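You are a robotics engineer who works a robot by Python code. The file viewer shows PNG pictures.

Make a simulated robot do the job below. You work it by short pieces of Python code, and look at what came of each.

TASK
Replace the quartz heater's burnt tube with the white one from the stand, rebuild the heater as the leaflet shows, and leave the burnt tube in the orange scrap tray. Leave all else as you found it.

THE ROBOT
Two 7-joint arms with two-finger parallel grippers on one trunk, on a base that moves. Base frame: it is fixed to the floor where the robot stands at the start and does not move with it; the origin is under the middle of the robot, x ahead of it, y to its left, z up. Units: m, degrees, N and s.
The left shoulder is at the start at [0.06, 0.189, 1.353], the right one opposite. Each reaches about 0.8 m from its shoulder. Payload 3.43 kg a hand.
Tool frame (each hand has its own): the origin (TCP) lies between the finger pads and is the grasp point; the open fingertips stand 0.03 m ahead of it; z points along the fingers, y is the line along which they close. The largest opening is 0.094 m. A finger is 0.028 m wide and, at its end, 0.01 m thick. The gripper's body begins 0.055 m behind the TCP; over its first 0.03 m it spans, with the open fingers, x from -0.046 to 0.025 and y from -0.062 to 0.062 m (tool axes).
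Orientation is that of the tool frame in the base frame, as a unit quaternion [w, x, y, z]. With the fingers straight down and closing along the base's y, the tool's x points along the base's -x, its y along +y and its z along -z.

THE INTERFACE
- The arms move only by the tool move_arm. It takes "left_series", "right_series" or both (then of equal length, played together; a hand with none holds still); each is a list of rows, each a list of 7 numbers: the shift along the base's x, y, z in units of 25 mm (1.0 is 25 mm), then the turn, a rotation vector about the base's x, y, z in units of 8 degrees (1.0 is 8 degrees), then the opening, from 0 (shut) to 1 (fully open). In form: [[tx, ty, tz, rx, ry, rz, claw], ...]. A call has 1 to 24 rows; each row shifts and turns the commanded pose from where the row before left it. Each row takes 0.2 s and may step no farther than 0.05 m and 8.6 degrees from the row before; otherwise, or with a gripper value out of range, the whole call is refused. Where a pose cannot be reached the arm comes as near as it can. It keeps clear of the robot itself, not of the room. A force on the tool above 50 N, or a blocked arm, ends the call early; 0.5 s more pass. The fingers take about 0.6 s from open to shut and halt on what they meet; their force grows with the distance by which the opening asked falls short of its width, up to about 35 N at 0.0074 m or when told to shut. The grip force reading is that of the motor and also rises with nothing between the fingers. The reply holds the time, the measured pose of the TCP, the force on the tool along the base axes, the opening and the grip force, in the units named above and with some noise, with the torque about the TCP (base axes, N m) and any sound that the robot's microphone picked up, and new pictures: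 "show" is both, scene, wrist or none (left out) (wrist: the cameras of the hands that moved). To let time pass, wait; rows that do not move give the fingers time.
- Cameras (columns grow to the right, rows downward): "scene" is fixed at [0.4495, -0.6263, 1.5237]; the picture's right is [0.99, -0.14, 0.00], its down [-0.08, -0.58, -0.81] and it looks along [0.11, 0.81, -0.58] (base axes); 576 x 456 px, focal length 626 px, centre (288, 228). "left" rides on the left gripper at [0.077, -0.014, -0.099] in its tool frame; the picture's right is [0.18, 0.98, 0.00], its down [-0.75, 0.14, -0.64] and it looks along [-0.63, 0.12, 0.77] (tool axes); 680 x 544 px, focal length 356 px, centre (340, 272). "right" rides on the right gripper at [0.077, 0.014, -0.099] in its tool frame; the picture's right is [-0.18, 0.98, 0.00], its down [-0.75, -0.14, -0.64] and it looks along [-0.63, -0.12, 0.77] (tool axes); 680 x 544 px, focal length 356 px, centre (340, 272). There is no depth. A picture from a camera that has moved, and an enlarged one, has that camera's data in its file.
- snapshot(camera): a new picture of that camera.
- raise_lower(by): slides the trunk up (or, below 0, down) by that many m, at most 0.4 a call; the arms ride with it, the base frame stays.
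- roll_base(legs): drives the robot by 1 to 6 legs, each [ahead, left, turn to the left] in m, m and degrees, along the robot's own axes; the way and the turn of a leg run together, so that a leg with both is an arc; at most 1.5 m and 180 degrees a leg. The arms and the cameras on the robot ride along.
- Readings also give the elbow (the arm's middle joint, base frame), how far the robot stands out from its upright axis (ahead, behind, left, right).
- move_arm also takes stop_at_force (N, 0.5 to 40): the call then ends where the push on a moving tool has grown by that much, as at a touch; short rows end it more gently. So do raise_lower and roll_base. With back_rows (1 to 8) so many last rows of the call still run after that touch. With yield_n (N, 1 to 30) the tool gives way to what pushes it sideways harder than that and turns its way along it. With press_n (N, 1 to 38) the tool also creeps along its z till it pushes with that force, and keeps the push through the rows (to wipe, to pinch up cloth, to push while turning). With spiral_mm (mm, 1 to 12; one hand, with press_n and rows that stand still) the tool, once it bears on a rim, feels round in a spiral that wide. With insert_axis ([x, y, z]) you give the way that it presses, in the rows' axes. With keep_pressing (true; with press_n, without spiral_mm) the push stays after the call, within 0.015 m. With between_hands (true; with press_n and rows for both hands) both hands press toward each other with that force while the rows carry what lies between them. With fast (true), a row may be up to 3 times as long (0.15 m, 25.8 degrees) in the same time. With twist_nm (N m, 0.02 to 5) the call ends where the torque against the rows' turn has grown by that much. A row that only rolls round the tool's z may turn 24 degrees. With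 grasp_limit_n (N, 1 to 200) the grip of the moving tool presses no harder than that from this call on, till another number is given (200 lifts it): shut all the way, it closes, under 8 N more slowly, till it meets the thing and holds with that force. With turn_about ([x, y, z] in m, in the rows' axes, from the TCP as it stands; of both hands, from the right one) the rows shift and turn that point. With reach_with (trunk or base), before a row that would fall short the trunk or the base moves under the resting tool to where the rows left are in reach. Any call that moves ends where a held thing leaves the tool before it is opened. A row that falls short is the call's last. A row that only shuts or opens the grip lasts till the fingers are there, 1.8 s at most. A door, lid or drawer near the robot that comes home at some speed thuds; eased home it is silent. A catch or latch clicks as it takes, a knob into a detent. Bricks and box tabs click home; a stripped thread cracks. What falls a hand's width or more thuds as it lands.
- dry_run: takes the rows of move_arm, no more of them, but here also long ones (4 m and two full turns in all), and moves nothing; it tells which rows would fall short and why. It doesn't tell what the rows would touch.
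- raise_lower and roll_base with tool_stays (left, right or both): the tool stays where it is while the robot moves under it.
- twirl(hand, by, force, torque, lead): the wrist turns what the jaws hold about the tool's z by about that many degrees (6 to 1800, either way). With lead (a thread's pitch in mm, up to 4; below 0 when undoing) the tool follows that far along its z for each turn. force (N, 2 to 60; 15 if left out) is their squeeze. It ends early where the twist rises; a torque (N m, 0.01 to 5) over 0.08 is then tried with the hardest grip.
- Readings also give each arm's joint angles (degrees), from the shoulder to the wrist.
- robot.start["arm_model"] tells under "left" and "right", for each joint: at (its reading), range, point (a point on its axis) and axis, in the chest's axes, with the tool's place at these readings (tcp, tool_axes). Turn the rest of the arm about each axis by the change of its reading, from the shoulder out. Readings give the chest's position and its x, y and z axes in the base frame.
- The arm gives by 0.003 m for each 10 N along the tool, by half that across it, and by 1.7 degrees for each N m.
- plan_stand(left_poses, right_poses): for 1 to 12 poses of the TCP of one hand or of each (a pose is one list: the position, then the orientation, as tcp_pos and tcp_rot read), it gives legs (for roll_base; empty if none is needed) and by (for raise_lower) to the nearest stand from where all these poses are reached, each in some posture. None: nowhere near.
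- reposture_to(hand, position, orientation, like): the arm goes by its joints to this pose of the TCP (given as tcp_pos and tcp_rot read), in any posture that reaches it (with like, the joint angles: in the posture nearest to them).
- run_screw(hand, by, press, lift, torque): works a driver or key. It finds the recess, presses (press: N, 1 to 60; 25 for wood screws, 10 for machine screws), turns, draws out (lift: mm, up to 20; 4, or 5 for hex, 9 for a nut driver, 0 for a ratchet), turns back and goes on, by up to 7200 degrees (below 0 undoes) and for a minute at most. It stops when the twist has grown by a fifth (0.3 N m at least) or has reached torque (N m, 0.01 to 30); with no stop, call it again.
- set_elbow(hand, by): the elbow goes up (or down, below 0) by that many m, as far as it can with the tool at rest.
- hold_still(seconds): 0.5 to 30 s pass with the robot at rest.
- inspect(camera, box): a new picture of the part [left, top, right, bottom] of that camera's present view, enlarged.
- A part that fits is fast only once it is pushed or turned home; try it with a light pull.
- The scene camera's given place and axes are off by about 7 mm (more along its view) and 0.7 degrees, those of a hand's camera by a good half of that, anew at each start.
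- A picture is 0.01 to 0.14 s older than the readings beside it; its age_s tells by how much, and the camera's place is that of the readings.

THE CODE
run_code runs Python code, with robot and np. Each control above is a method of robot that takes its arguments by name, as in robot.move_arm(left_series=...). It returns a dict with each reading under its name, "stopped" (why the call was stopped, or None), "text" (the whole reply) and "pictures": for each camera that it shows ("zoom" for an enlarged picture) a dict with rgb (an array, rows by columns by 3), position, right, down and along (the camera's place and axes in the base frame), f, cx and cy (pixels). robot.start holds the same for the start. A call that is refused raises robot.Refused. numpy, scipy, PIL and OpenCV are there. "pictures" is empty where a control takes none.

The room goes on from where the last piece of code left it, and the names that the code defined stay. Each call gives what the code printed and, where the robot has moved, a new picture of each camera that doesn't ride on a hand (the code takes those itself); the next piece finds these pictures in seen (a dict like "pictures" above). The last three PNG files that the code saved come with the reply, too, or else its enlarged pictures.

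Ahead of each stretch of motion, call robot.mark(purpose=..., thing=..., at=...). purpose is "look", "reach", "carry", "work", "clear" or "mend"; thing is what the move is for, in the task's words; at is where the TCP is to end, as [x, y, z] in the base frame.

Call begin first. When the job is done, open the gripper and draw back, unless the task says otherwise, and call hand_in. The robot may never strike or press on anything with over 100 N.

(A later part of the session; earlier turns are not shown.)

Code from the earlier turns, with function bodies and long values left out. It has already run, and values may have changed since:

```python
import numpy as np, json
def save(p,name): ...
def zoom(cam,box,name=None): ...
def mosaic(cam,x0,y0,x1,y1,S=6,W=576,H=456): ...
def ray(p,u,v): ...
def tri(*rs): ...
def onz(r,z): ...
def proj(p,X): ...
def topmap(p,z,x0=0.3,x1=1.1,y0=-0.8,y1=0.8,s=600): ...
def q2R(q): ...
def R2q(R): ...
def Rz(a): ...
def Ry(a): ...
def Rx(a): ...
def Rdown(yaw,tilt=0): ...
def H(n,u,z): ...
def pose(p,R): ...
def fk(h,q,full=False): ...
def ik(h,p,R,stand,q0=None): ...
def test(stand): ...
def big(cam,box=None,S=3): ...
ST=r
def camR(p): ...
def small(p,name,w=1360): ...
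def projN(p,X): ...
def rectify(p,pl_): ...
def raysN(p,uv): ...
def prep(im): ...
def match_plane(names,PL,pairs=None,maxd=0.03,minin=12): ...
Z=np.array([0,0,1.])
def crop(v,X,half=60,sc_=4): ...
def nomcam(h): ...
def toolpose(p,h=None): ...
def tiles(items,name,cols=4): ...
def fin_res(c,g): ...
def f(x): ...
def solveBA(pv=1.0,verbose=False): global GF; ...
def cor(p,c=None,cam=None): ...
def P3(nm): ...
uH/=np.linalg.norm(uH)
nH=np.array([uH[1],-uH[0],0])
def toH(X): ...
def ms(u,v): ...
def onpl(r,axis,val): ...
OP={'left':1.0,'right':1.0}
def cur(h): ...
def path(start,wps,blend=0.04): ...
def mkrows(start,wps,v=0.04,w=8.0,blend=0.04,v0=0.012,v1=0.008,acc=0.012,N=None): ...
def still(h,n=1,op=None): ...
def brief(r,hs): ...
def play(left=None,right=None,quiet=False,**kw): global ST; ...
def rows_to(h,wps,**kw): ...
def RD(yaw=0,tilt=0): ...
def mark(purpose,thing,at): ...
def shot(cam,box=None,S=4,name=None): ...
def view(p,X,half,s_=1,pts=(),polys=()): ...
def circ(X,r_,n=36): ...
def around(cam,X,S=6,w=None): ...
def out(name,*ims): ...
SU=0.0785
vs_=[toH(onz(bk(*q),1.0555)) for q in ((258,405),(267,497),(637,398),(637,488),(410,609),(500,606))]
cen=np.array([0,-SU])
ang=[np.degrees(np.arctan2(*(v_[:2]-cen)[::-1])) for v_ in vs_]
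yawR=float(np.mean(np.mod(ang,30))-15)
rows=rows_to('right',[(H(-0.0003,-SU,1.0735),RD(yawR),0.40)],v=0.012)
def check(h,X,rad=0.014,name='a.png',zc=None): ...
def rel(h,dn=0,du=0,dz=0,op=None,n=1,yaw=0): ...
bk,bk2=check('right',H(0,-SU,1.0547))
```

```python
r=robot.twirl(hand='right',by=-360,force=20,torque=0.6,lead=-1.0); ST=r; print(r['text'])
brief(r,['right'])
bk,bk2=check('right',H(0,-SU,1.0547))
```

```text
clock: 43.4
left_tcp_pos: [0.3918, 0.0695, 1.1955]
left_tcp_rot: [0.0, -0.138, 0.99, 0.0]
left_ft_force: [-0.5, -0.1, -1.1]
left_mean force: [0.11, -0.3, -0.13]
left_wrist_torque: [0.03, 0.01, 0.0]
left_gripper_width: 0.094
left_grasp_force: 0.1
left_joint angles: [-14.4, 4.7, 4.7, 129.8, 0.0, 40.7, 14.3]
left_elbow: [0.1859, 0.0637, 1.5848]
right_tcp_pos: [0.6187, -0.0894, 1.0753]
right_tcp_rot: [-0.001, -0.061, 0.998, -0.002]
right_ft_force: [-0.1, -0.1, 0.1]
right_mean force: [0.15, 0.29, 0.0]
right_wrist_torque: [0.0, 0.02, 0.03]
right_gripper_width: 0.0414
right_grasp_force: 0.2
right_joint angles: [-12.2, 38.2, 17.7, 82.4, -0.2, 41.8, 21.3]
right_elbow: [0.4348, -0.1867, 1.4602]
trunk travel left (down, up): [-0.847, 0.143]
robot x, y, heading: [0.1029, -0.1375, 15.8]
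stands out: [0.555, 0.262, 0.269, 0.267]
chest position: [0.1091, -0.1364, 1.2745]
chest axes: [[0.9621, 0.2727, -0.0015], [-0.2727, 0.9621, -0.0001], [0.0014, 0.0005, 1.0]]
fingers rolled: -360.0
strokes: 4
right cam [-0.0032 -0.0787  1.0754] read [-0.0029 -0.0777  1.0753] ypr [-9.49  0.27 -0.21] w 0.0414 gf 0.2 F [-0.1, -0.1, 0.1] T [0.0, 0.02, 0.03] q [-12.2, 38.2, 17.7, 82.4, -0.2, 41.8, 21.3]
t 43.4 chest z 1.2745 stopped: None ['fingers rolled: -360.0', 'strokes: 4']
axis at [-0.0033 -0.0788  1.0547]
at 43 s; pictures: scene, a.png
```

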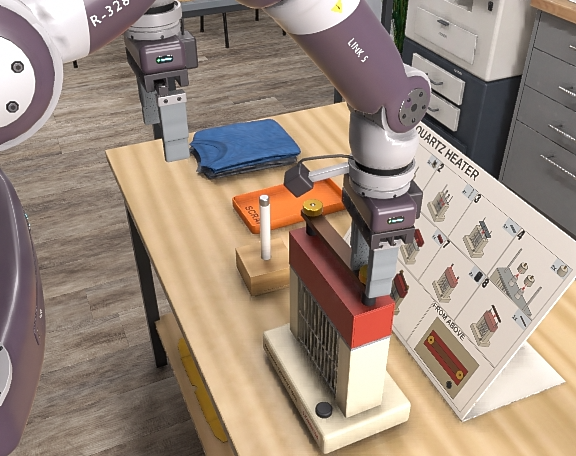

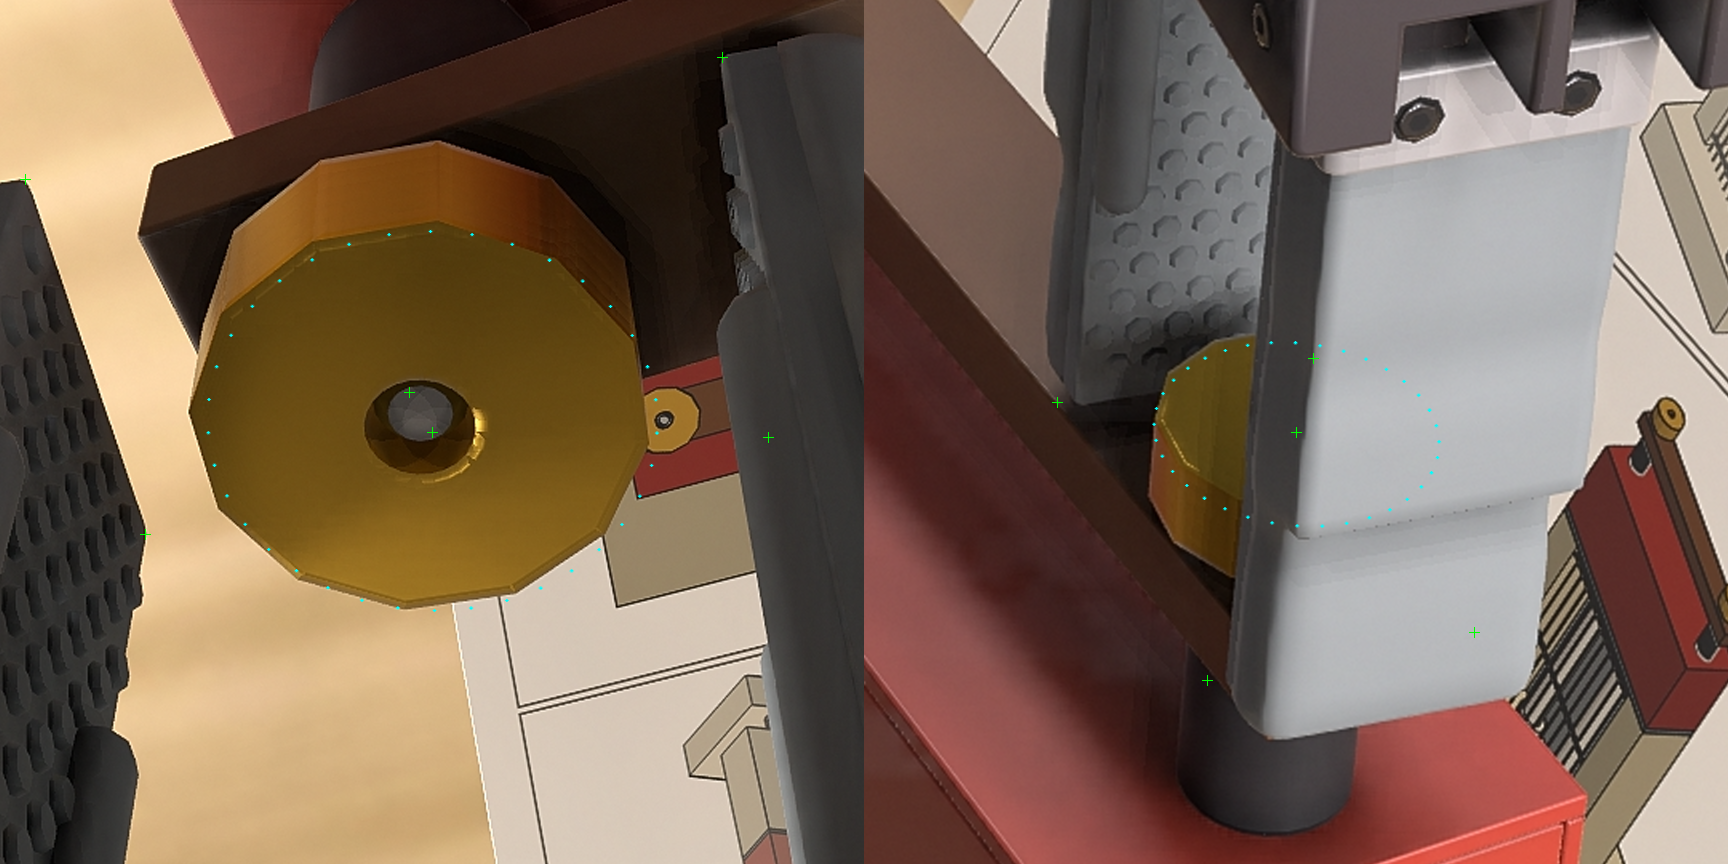

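```python
import time
t0=time.time()
r=robot.twirl(hand='right',by=-1800,force=12,lead=-1.0); ST=r
brief(r,['right']); print(time.time()-t0)
bk,bk2=check('right',H(0,-SU,1.0547))
```

```text
right cam [-0.0012 -0.0794  1.0795] read [-0.002  -0.0776  1.0787] ypr [161.87   0.55  -0.28] w 0.0418 gf 0.0 F [0.4, 0.1, 0.4] T [0.03, 0.0, 0.01] q [-12.1, 34.1, 24.5, 78.4, 0.0, 42.2, -150.3]
t 114.7 chest z 1.2745 stopped: None ['fingers rolled: -1070.0', 'strokes: 7']
132.6631419658661
axis at [-0.0009 -0.0794  1.0547]
at 115 s; pictures: scene, a.png
```

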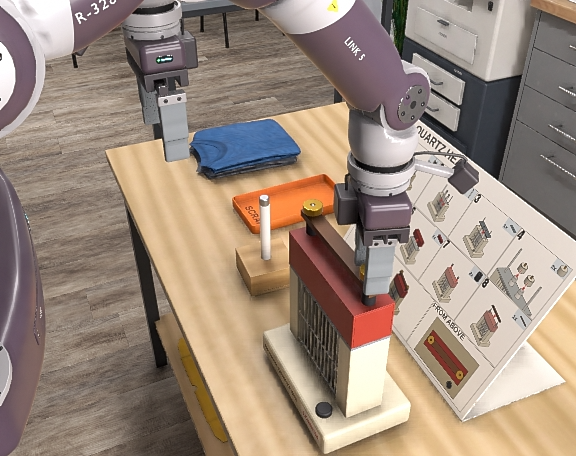

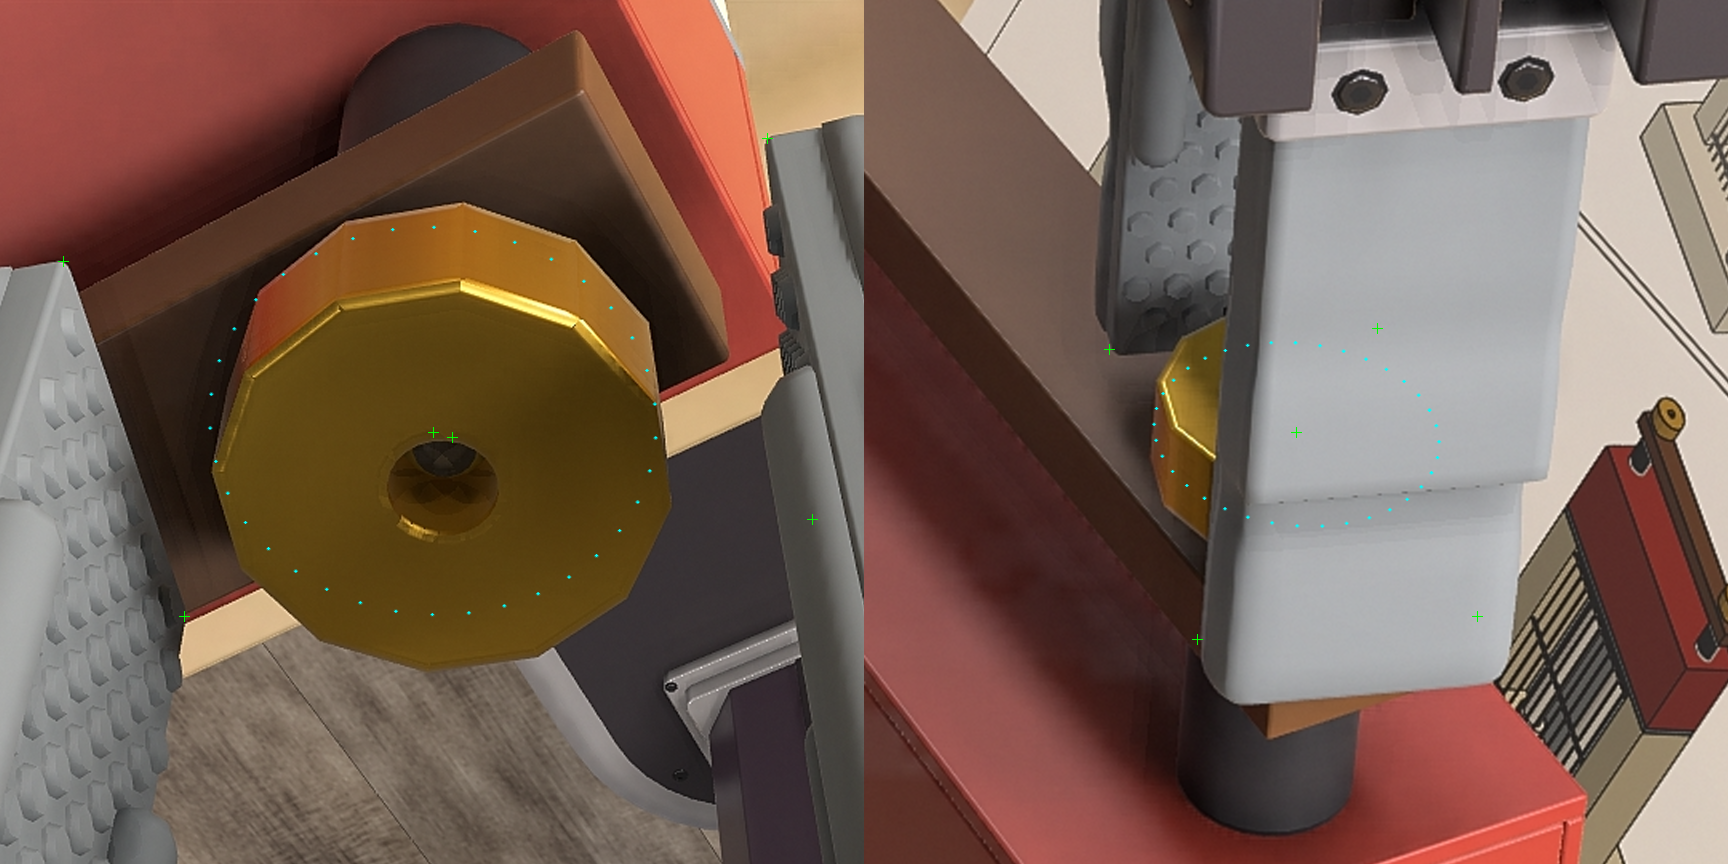

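```python
print(ST['text'][-300:])
r=robot.twirl(hand='right',by=-1800,force=12,lead=-1.0); ST=r
brief(r,['right'])
bk,bk2=check('right',H(0,-SU,1.0547+0.007))
```

```text
trunk travel left (down, up): [-0.847, 0.143]
robot x, y, heading: [0.1029, -0.1375, 15.8]
stands out: [0.602, 0.262, 0.269, 0.266]
chest position: [0.1091, -0.1364, 1.2745]
chest axes: [[0.9621, 0.2727, -0.0015], [-0.2727, 0.9621, -0.0001], [0.0014, 0.0005, 1.0]]
fingers rolled: -1070.0
strokes: 7
right cam [-0.0014 -0.0787  1.0842] read [-0.0016 -0.0771  1.0842] ypr [162.01   0.84  -0.22] w 0.0269 gf 10.4 F [0.4, 1.0, -1.5] T [0.0, 0.01, -0.01] q [-12.1, 33.0, 24.9, 78.5, -0.2, 42.6, -150.1]
t 130.9 chest z 1.2745 stopped: it has come off its thread and is still held ['fingers rolled: -180.0', 'strokes: 2', 'stopped: it has come off its thread and is still held']
axis at [-0.0011 -0.0788  1.0617]
at 131 s; pictures: scene, a.png
```

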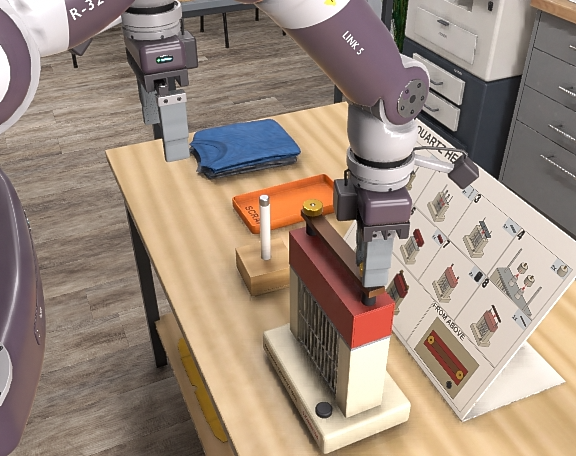

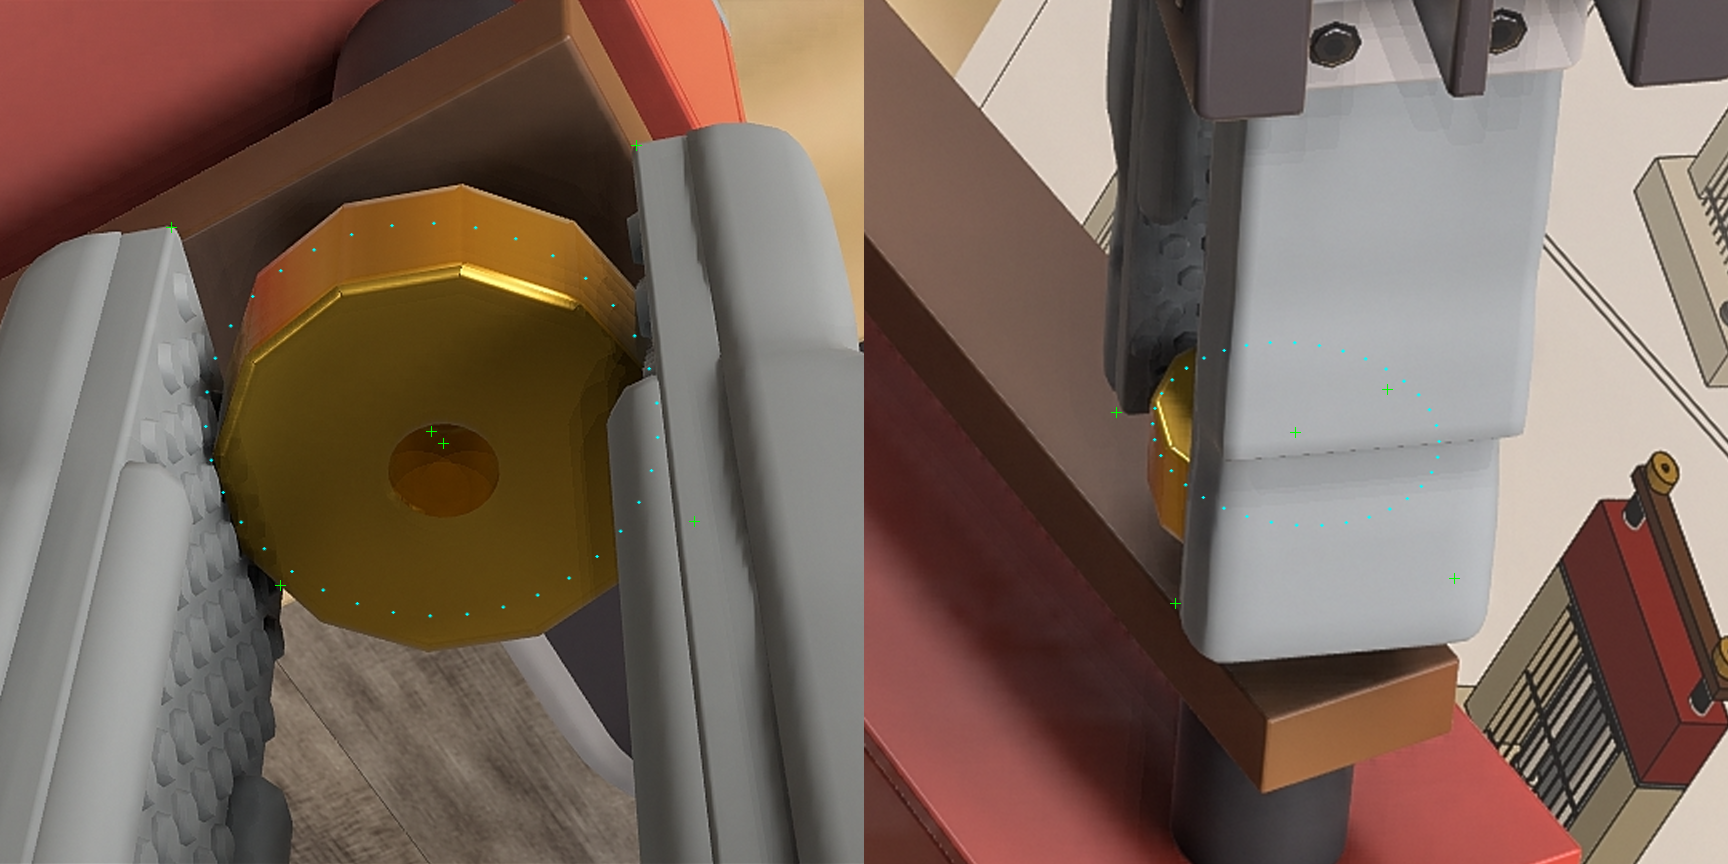

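```python
OP['right']=0.0
TZ=0.767
PK={'nutR':(-0.125,-0.175),'spR':(-0.07,-0.20),'handle':(-0.10,-0.345),'hood':(-0.015,-0.33),'nutL':(-0.115,0.20),'spL':(-0.10,0.27),'link':(-0.10,0.345)}
t,R=cur('right'); h0=toH(t)
mark('carry','right nut',H(*PK['nutR'],TZ+0.035))
rr=rows_to('right',[(H(h0[0],h0[1],1.112),None),(H(-0.085,-0.16,1.10),RD(125)),(H(*PK['nutR'],0.90),RD(90)),(H(*PK['nutR'],TZ+0.043),RD(90))],blend=[0.012,0.06,0.05],v=0.045)
rl=still('left',5)+rows_to('left',[(H(-0.02,SU+0.005,1.135),RD(),0.55),(H(0,SU,1.097),RD(),0.45)])
print(len(rr),len(rl))
play(left=rl,right=rr)
bk,bk2=check('left',H(0,SU,1.0547))
p=shot('right',(0,0,680,400),2); small(p,'b.png')
```

```text
14 13
left cam [-0.0033  0.0785  1.1007] read [-0.0033  0.0782  1.1004] ypr [0.12 0.14 0.09] w 0.0418 gf 0.0 F [-0.8, -0.2, 0.0] T [0.01, -0.01, -0.06] q [-15.9, 43.2, 2.7, 90.2, -0.1, 44.0, 16.5]
right cam [-0.1264 -0.175   0.8122] read [-0.1245 -0.1721  0.8115] ypr [90.06  0.26 -0.05] w 0.0269 gf 10.2 F [0.3, 0.1, 0.6] T [-0.01, 0.03, -0.01] q [-0.1, 55.5, 51.4, 70.3, -5.9, 2.7, -84.5]
t 134.9 chest z 1.275 stopped: None ["left joints allow a turn about the tool's z of: [190.0, -150.0]", "right joints allow a turn about the tool's z of: [360.0, -240.0]"]
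axis at [-0.0035  0.0785  1.0547]
at 135 s; pictures: scene, a.png, b.png
```

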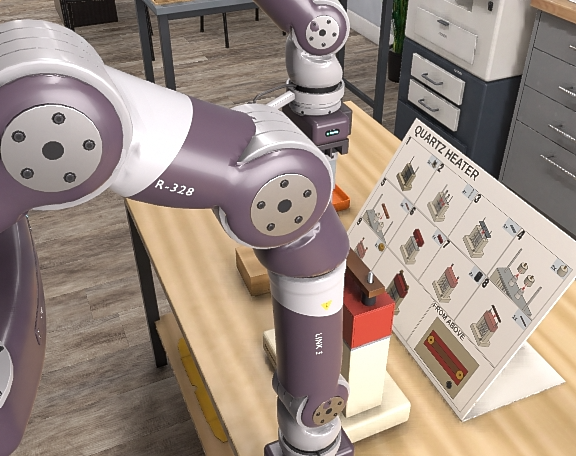

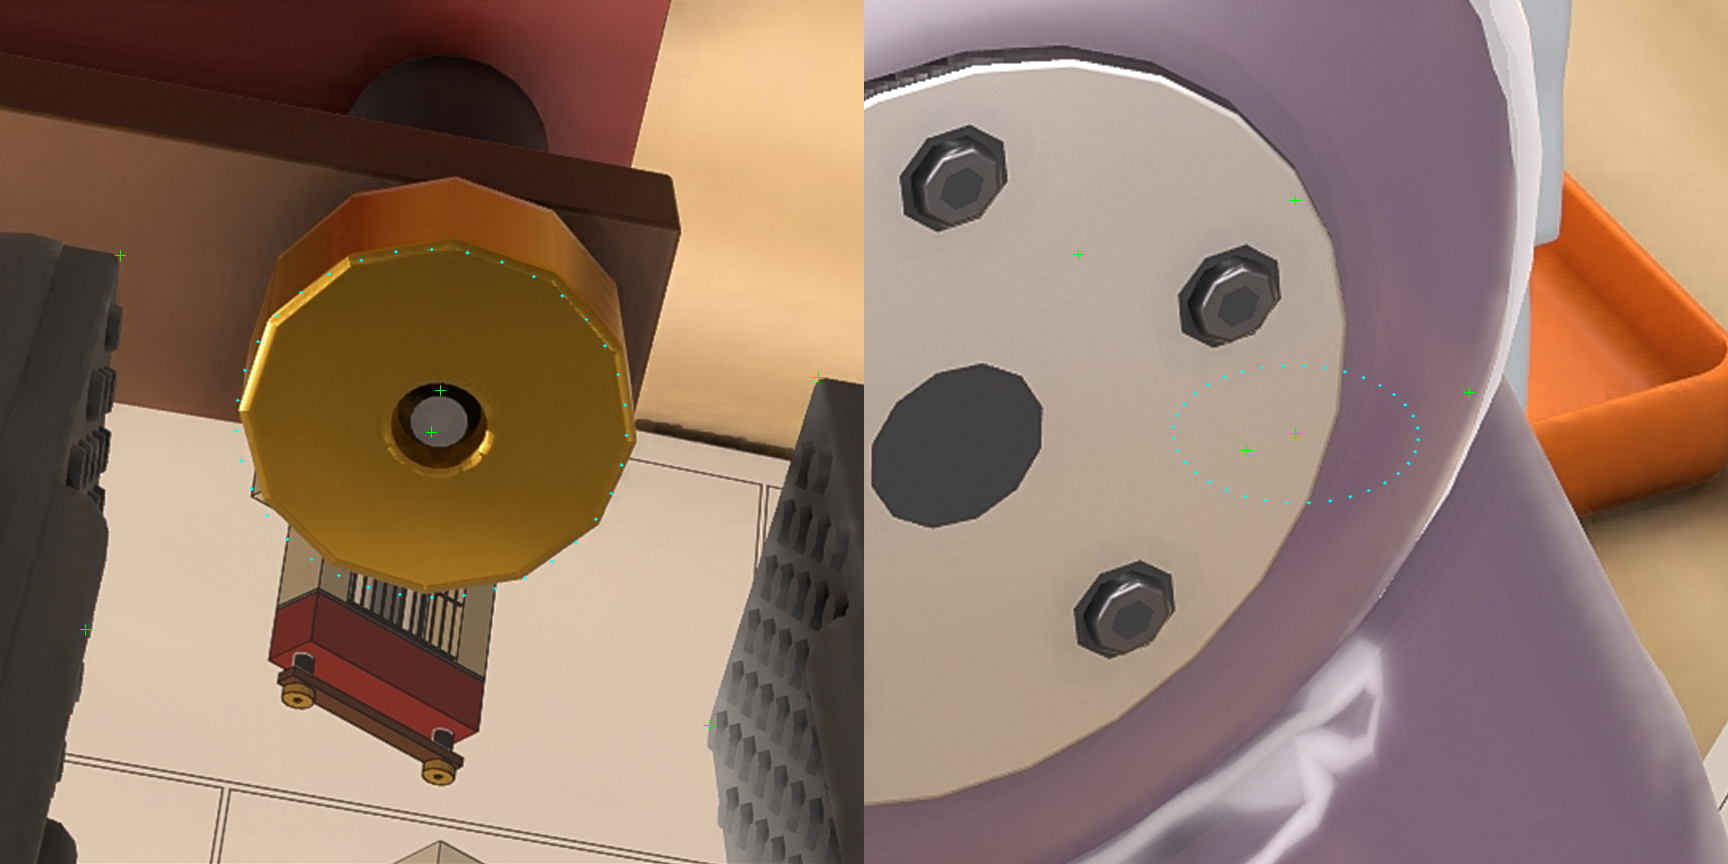

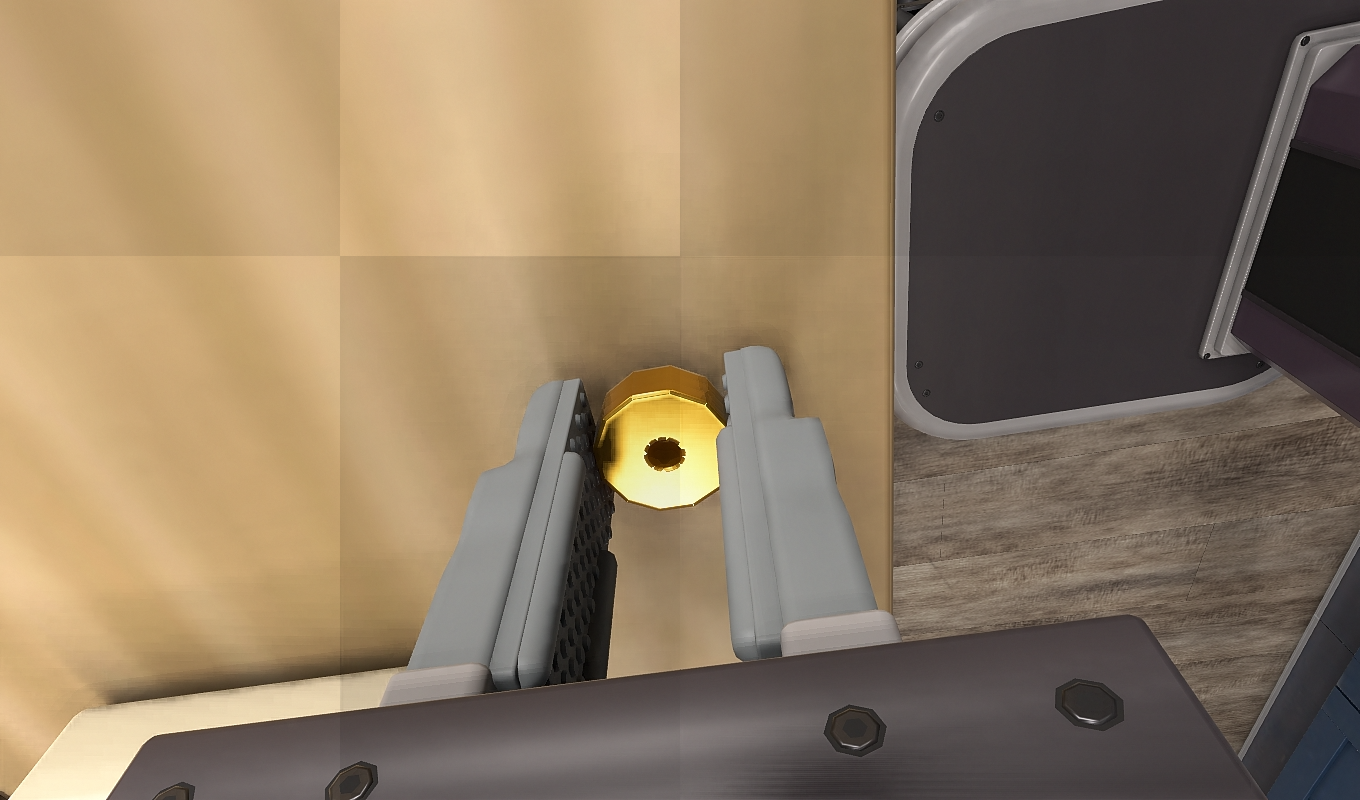

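```python
def touch(h,dz,f=2.0,step=0.003,**kw):
    n=int(np.ceil(abs(dz)/step)); return play(**{h:rel(h,0,0,dz,None,n)},stop_at_force=f,**kw)
r=touch('right',-0.018,2.0,0.003)
p=shot('right',(200,120,480,344),3); small(p,'b.png',840)
```

```text
right cam [-0.1246 -0.1753  0.8046] read [-0.1254 -0.1744  0.8043] ypr [89.97  0.33 -0.07] w 0.0269 gf 10.2 F [-0.1, -0.1, -1.1] T [0.0, -0.05, -0.04] q [0.1, 57.2, 51.0, 69.0, -6.2, 2.7, -84.5]
t 136.3 chest z 1.275 stopped: stopped in row 4 (right hand): the force on the tool changed by as much as was asked; the commanded pose now lies on the row's line, as far along as the tool got ["right joints allow a turn about the tool's z of: [360.0, -240.0]", "stopped in row 4 (right hand): the force on the tool changed by as much as was asked; the commanded pose now lies on the row's line, as far along as the tool got"]
at 136 s; pictures: scene, b.png
```

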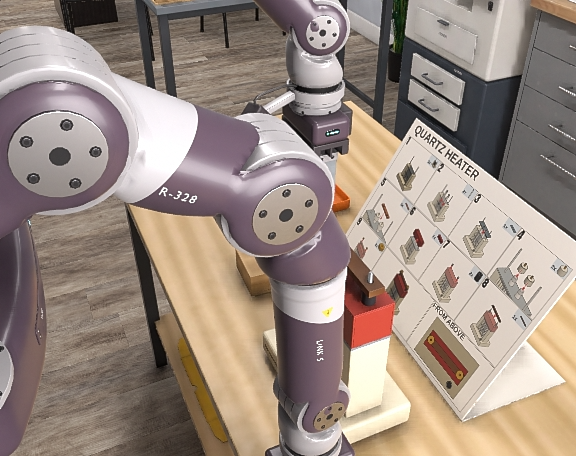

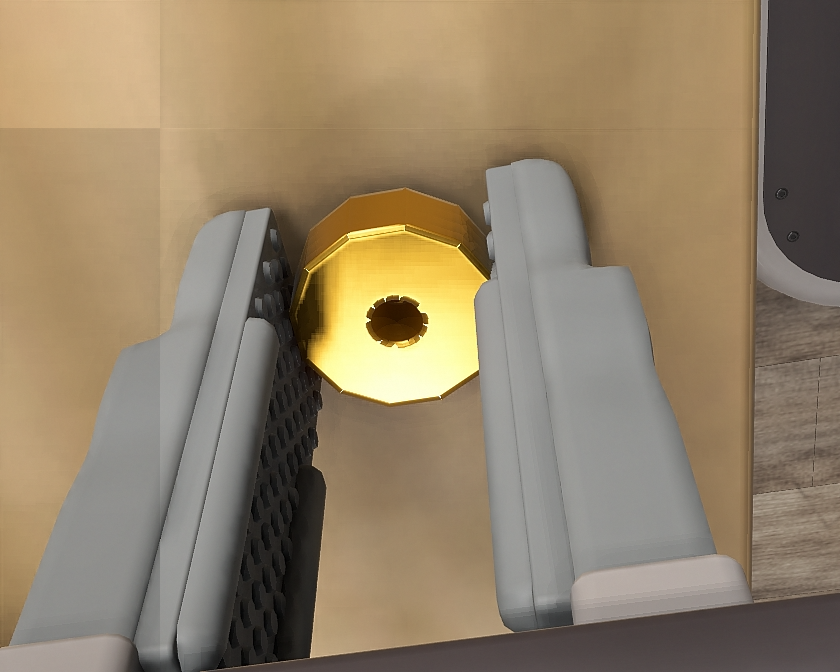

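```python
REC={}
REC['nutR']=cur('right')
mark('clear','right nut',H(*PK['nutR'],0.805))
play(right=still('right',2,0.42))
p=shot('right',(200,120,480,344),3); small(p,'b.png',840)
brief(ST,['left'])
bk,bk2=check('left',H(0,SU,1.0547))
```

```text
right cam [-0.1247 -0.1752  0.8046] read [-0.1255 -0.1744  0.8043] ypr [90.    0.31  0.01] w 0.0397 gf 0.0 F [-0.3, 0.5, 0.1] T [0.01, -0.01, 0.01] q [0.1, 57.4, 50.7, 69.2, -5.7, 2.7, -84.9]
t 136.8 chest z 1.275 stopped: None ["right joints allow a turn about the tool's z of: [360.0, -240.0]"]
left cam [-0.0034  0.0785  1.1006] read [-0.0033  0.0782  1.1003] ypr [0.12 0.16 0.1 ] w 0.0418 gf 0.0 F [0.1, -0.3, -0.1] T [-0.02, -0.04, 0.0] q [-15.9, 43.2, 2.7, 90.2, -0.1, 44.0, 16.5]
t 136.8 chest z 1.275 stopped: None ["right joints allow a turn about the tool's z of: [360.0, -240.0]"]
axis at [-0.0035  0.0786  1.0547]
at 137 s; pictures: scene, b.png, a.png
```

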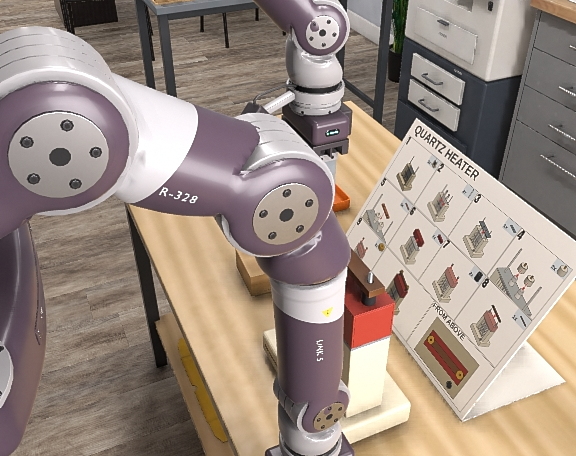

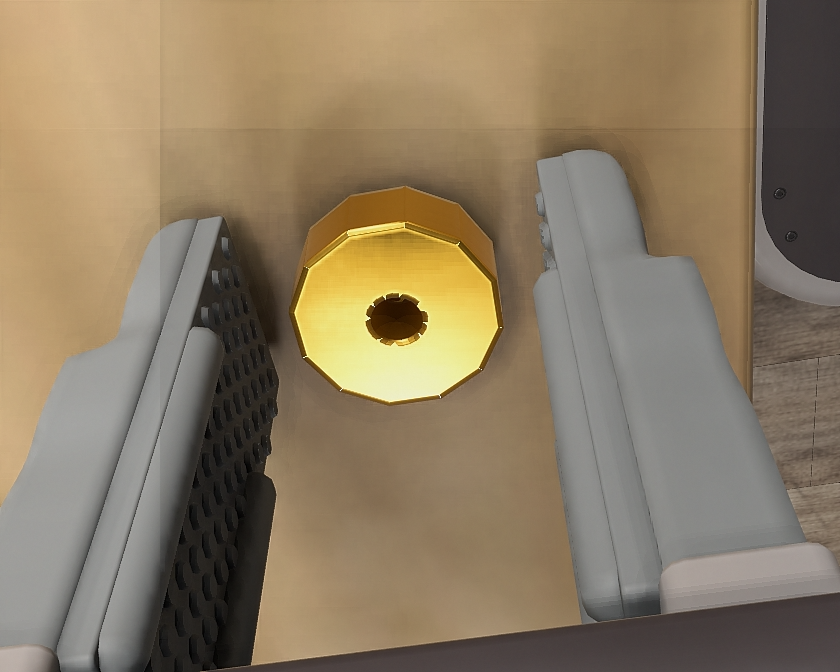

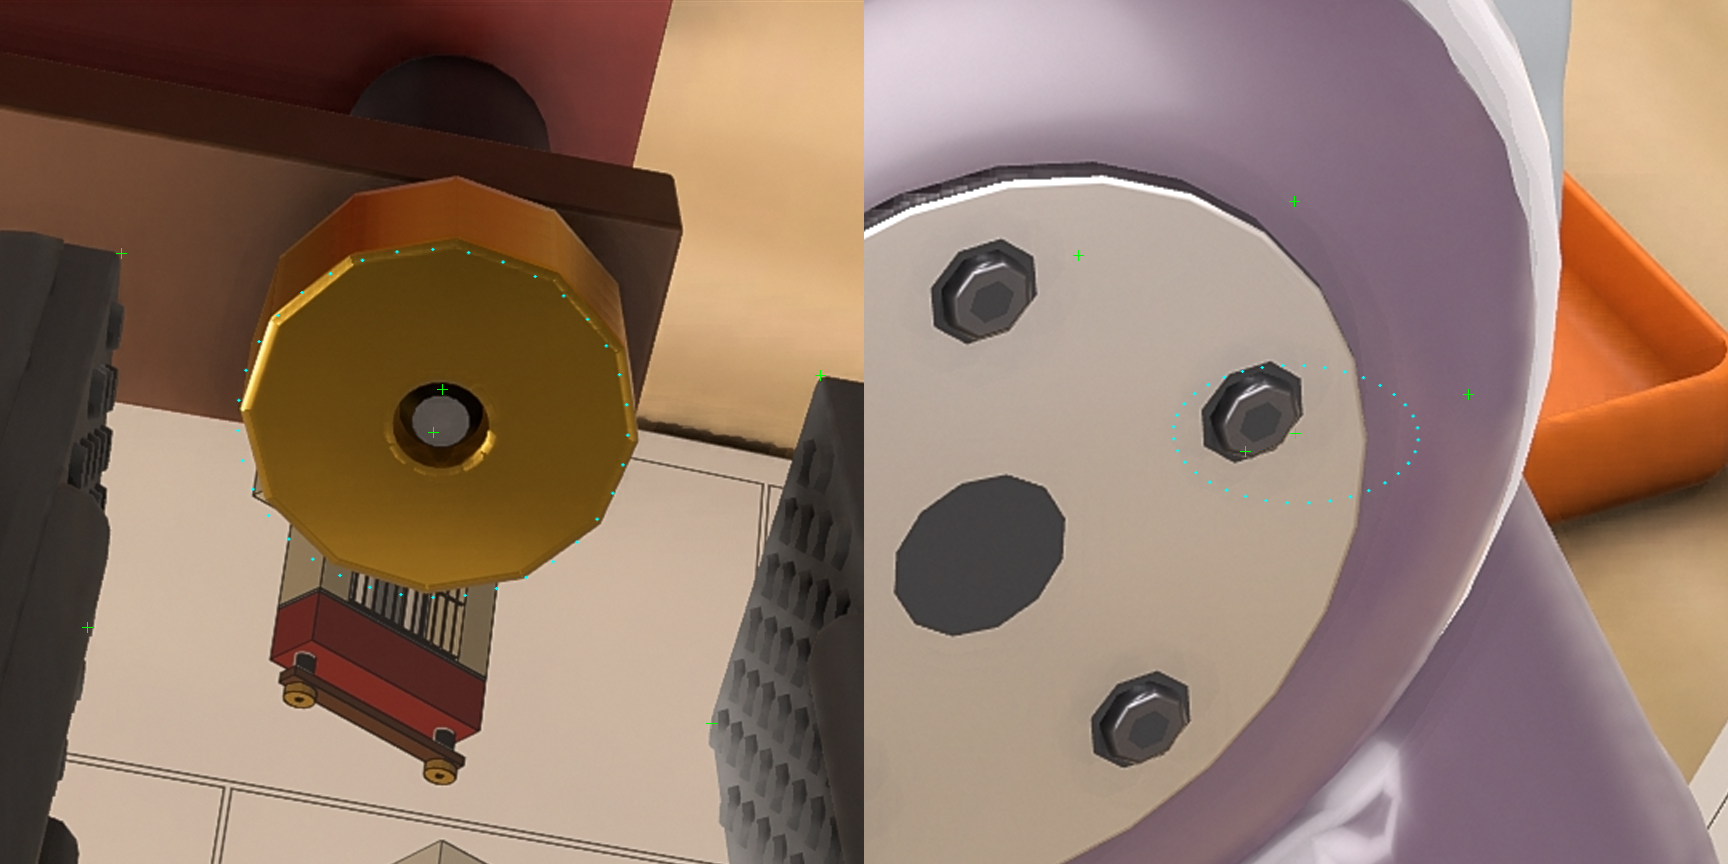

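```python
print(robot.dry_run(left_series=still('left'),right_series=still('right')))
def flats(bk,pts,cen,z):
    vs_=[toH(onz(bk(*q),z))[:2] for q in pts]; c=toH(onz(bk(*cen),z))[:2]
    ang=np.array([np.arctan2(*(v_-c)[::-1]) for v_ in vs_]); a=np.degrees(np.angle(np.exp(12j*ang).mean()))/12
    print('centre',c,'vertex angle',a,[round(np.linalg.norm(v_-c),4) for v_ in vs_]); return a,c
a,c=flats(bk,[(241,410),(638,441),(458,239),(428,591),(352,255),(526,578)],(440,423),1.0555)
print(toH(onz(bk(440,421),1.0547)))
```

```text
{'stopped': None, 'text': 'every row is in reach', 'every row is in reach': '', 'pictures': {}}
centre [-0.0013  0.0788] vertex angle 5.8038319799096465 [np.float64(0.0141), np.float64(0.0142), np.float64(0.0139), np.float64(0.0142), np.float64(0.014), np.float64(0.0144)]
[-0.001   0.0789  1.0547]
at 137 s; pictures: scene
```

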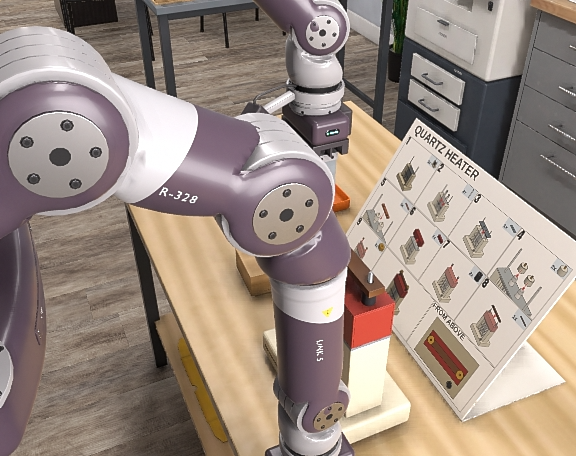

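```python
mark('reach','left nut',H(0,SU,1.074))
rr=rows_to('right',[(H(PK['nutR'][0],PK['nutR'][1],0.88),RD(90)),(H(-0.10,-0.20,1.04),RD(90)),(H(-0.02,-0.18,1.10),RD(90),0.42)],blend=0.05,v=0.045)
rl=rel('left',0.002,0.0002,-0.0255,0.36,4,yaw=-9.3)
play(left=rl,right=rr)
bk,bk2=check('left',H(0,SU,1.0547))
```

```text
left cam [-0.0002  0.0781  1.0744] read [-0.0009  0.0787  1.0736] ypr [-9.12  0.36  0.09] w 0.034 gf 0.1 F [0.0, 0.1, -0.4] T [-0.03, 0.01, -0.01] q [-15.9, 46.6, 4.1, 88.7, -0.1, 40.7, 7.3]
right cam [-0.0209 -0.1825  1.0981] read [-0.0219 -0.1807  1.0995] ypr [89.99 -0.24 -0.07] w 0.0397 gf 0.1 F [0.4, -0.2, -0.9] T [-0.01, 0.0, -0.04] q [1.1, 23.7, 34.0, 80.0, 0.3, 42.2, -91.9]
t 139.7 chest z 1.2808 stopped: None ["left joints allow a turn about the tool's z of: [180.0, -160.0]", "right joints allow a turn about the tool's z of: [260.0, -80.0]"]
axis at [-0.0003  0.0781  1.0547]
at 140 s; pictures: scene, a.png
```

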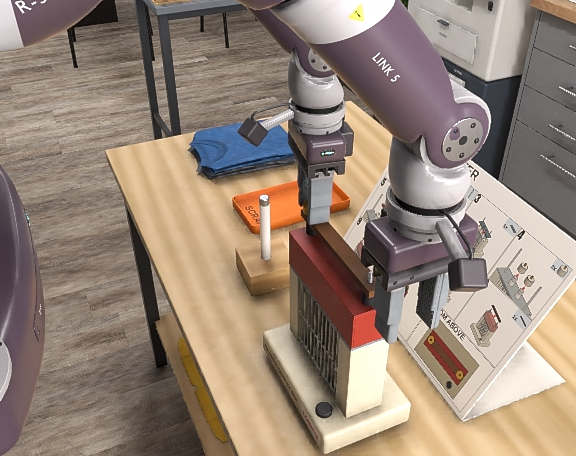

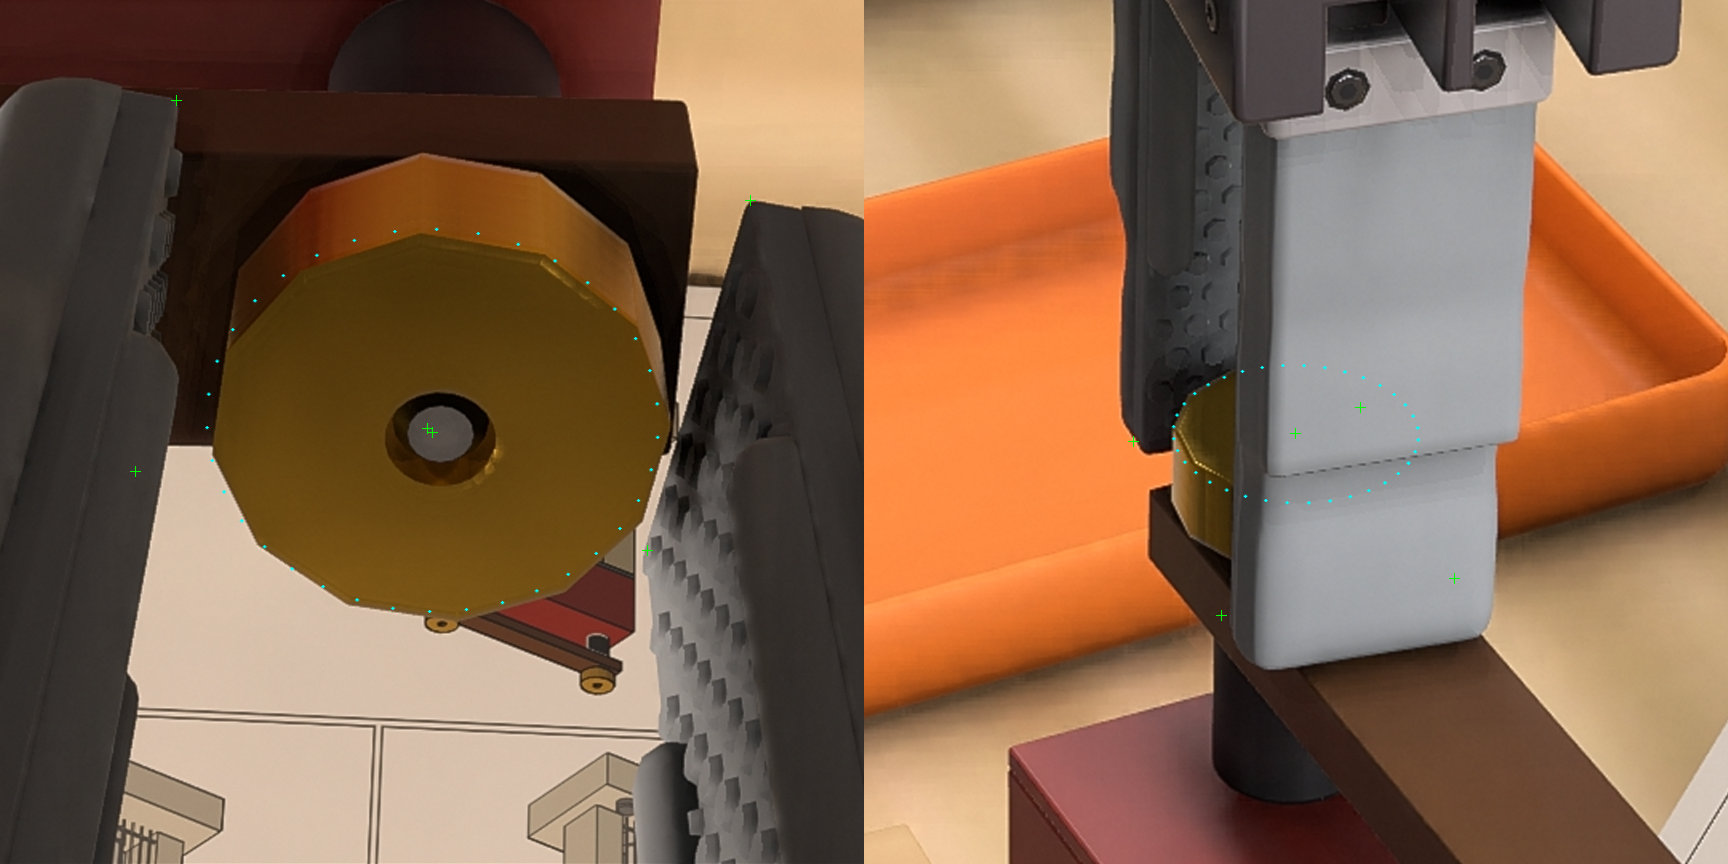

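```python
mark('work','left nut',H(0,SU,1.084))
for i in range(2):
    r=robot.twirl(hand='left',by=-1800,force=12,torque=0.5,lead=-1.0); ST=r
    brief(r,['left'])
    if r['stopped']: break
    ps=around('scene',H(0,SU,1.05),6); out('c%d.png'%i,view(ps,H(0,SU,1.05),216,2,[H(0.011*s_,0.0943,1.040) for s_ in(-1,1)]+[H(-0.0288,0.0943,1.008)])[0])
    break
bk,bk2=check('left',H(0,SU,1.0547+0.004))
```

```text
left cam [0.     0.0796 1.078 ] read [-0.0004  0.0801  1.0759] ypr [131.82   0.02   0.75] w 0.0413 gf 0.0 F [0.0, 0.5, 0.3] T [0.0, 0.0, 0.01] q [-15.5, 37.9, 21.5, 77.4, 0.9, 43.5, 147.0]
t 210.6 chest z 1.2808 stopped: None ['fingers rolled: -1040.0', 'strokes: 7']
axis at [-0.0001  0.0794  1.0587]
at 211 s; pictures: scene, c0.png, a.png
```

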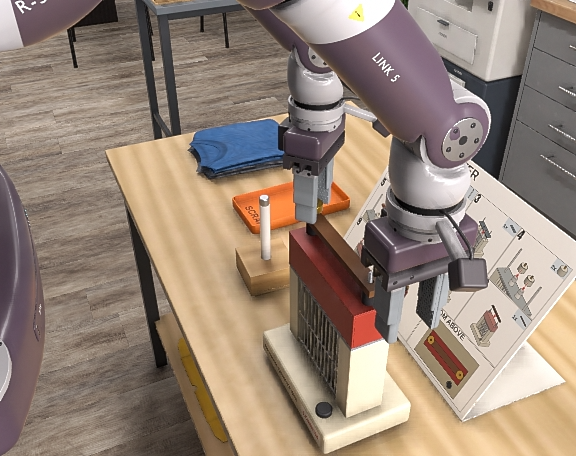

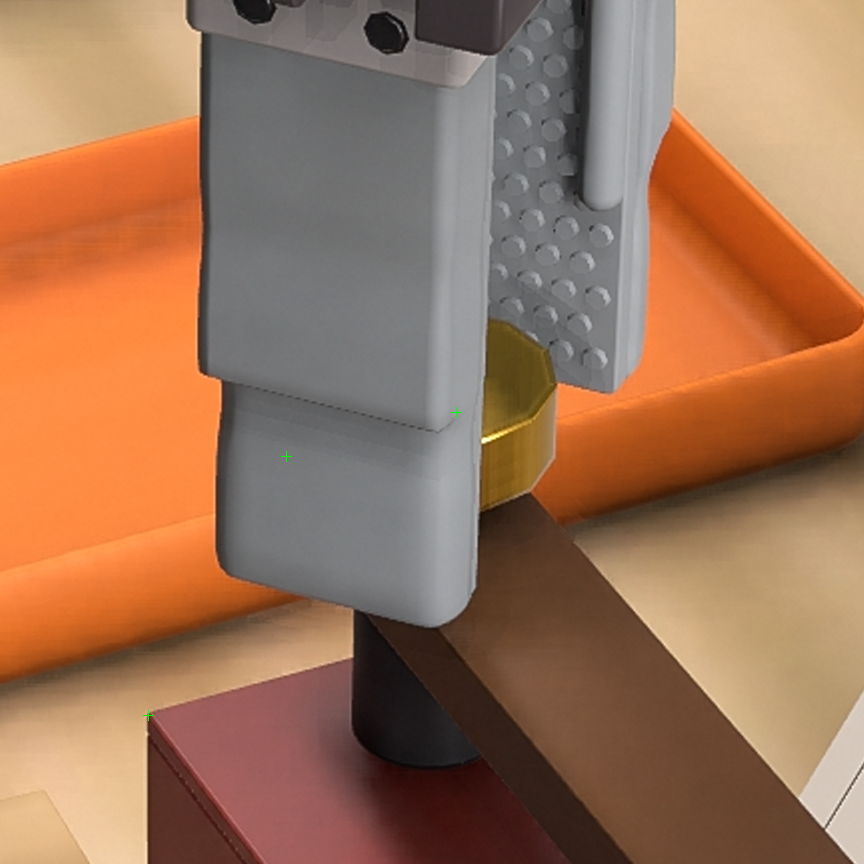

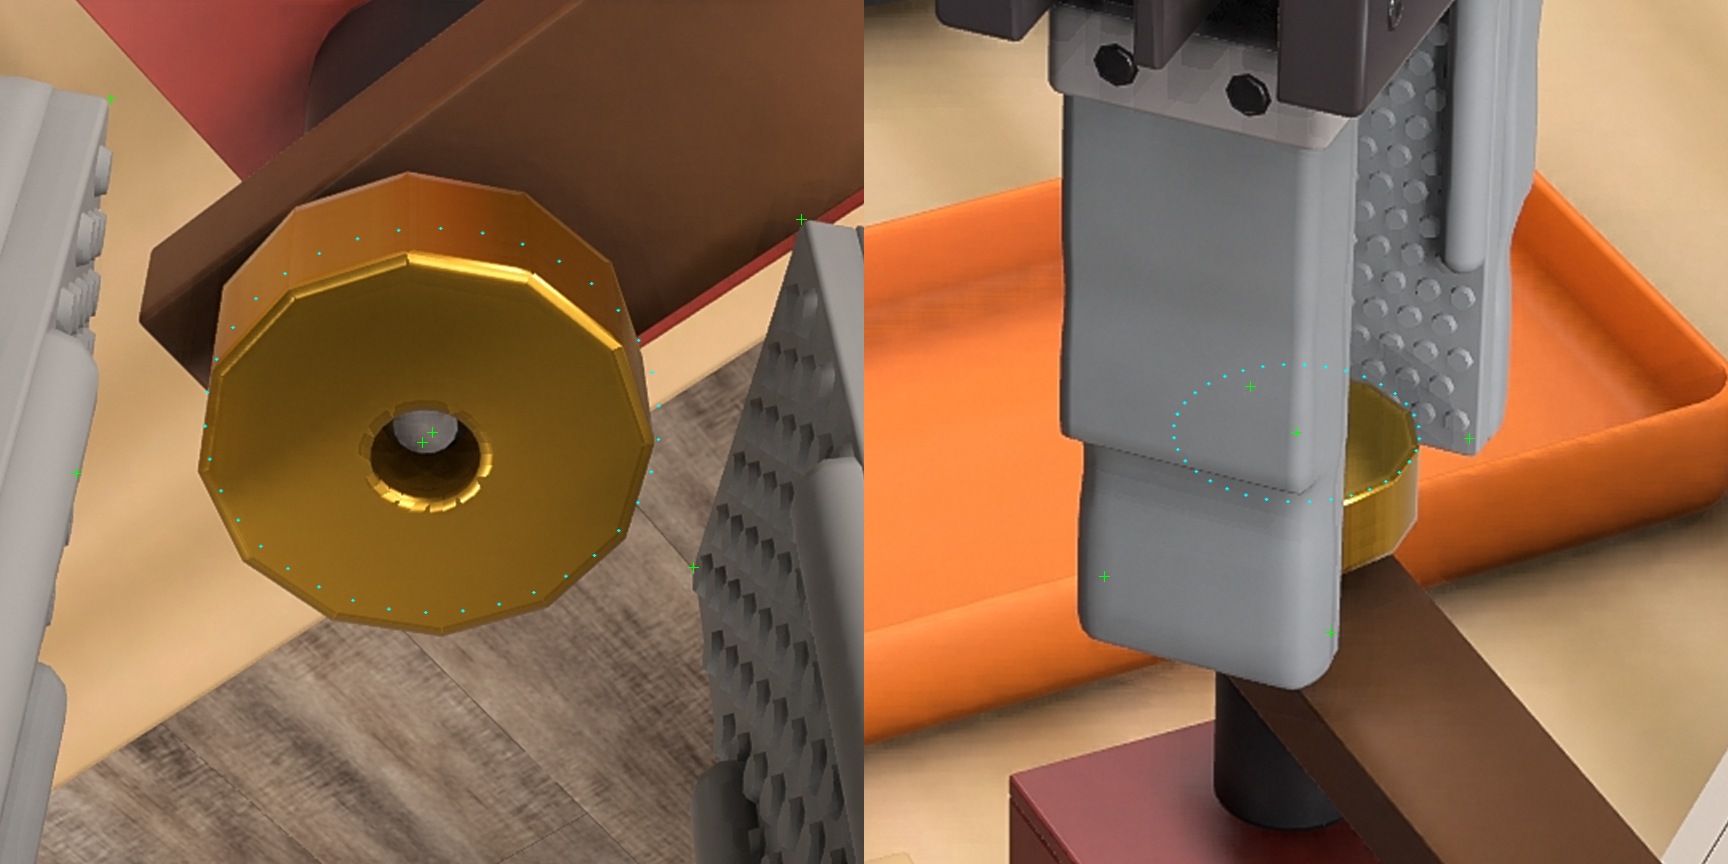

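```python
r=robot.twirl(hand='left',by=-1800,force=12,lead=-1.0); ST=r
brief(r,['left'])
bk,bk2=check('left',H(0,SU,1.0547+0.009))
p=shot('right',(200,100,540,400),3); small(p,'b.png',1020)
```

```text
left cam [0.001  0.0795 1.0859] read [-0.0012  0.0785  1.0847] ypr [20.26  0.96  0.23] w 0.0264 gf 24.5 F [-0.4, -0.7, -0.9] T [-0.01, 0.03, -0.01] q [-15.6, 36.3, 23.8, 74.9, 0.5, 45.8, 36.0]
t 271.8 chest z 1.2808 stopped: it has come off its thread and is still held ['fingers rolled: -609.0', 'strokes: 6', 'stopped: it has come off its thread and is still held']
axis at [0.0006 0.0795 1.0637]
at 272 s; pictures: scene, a.png, b.png
```

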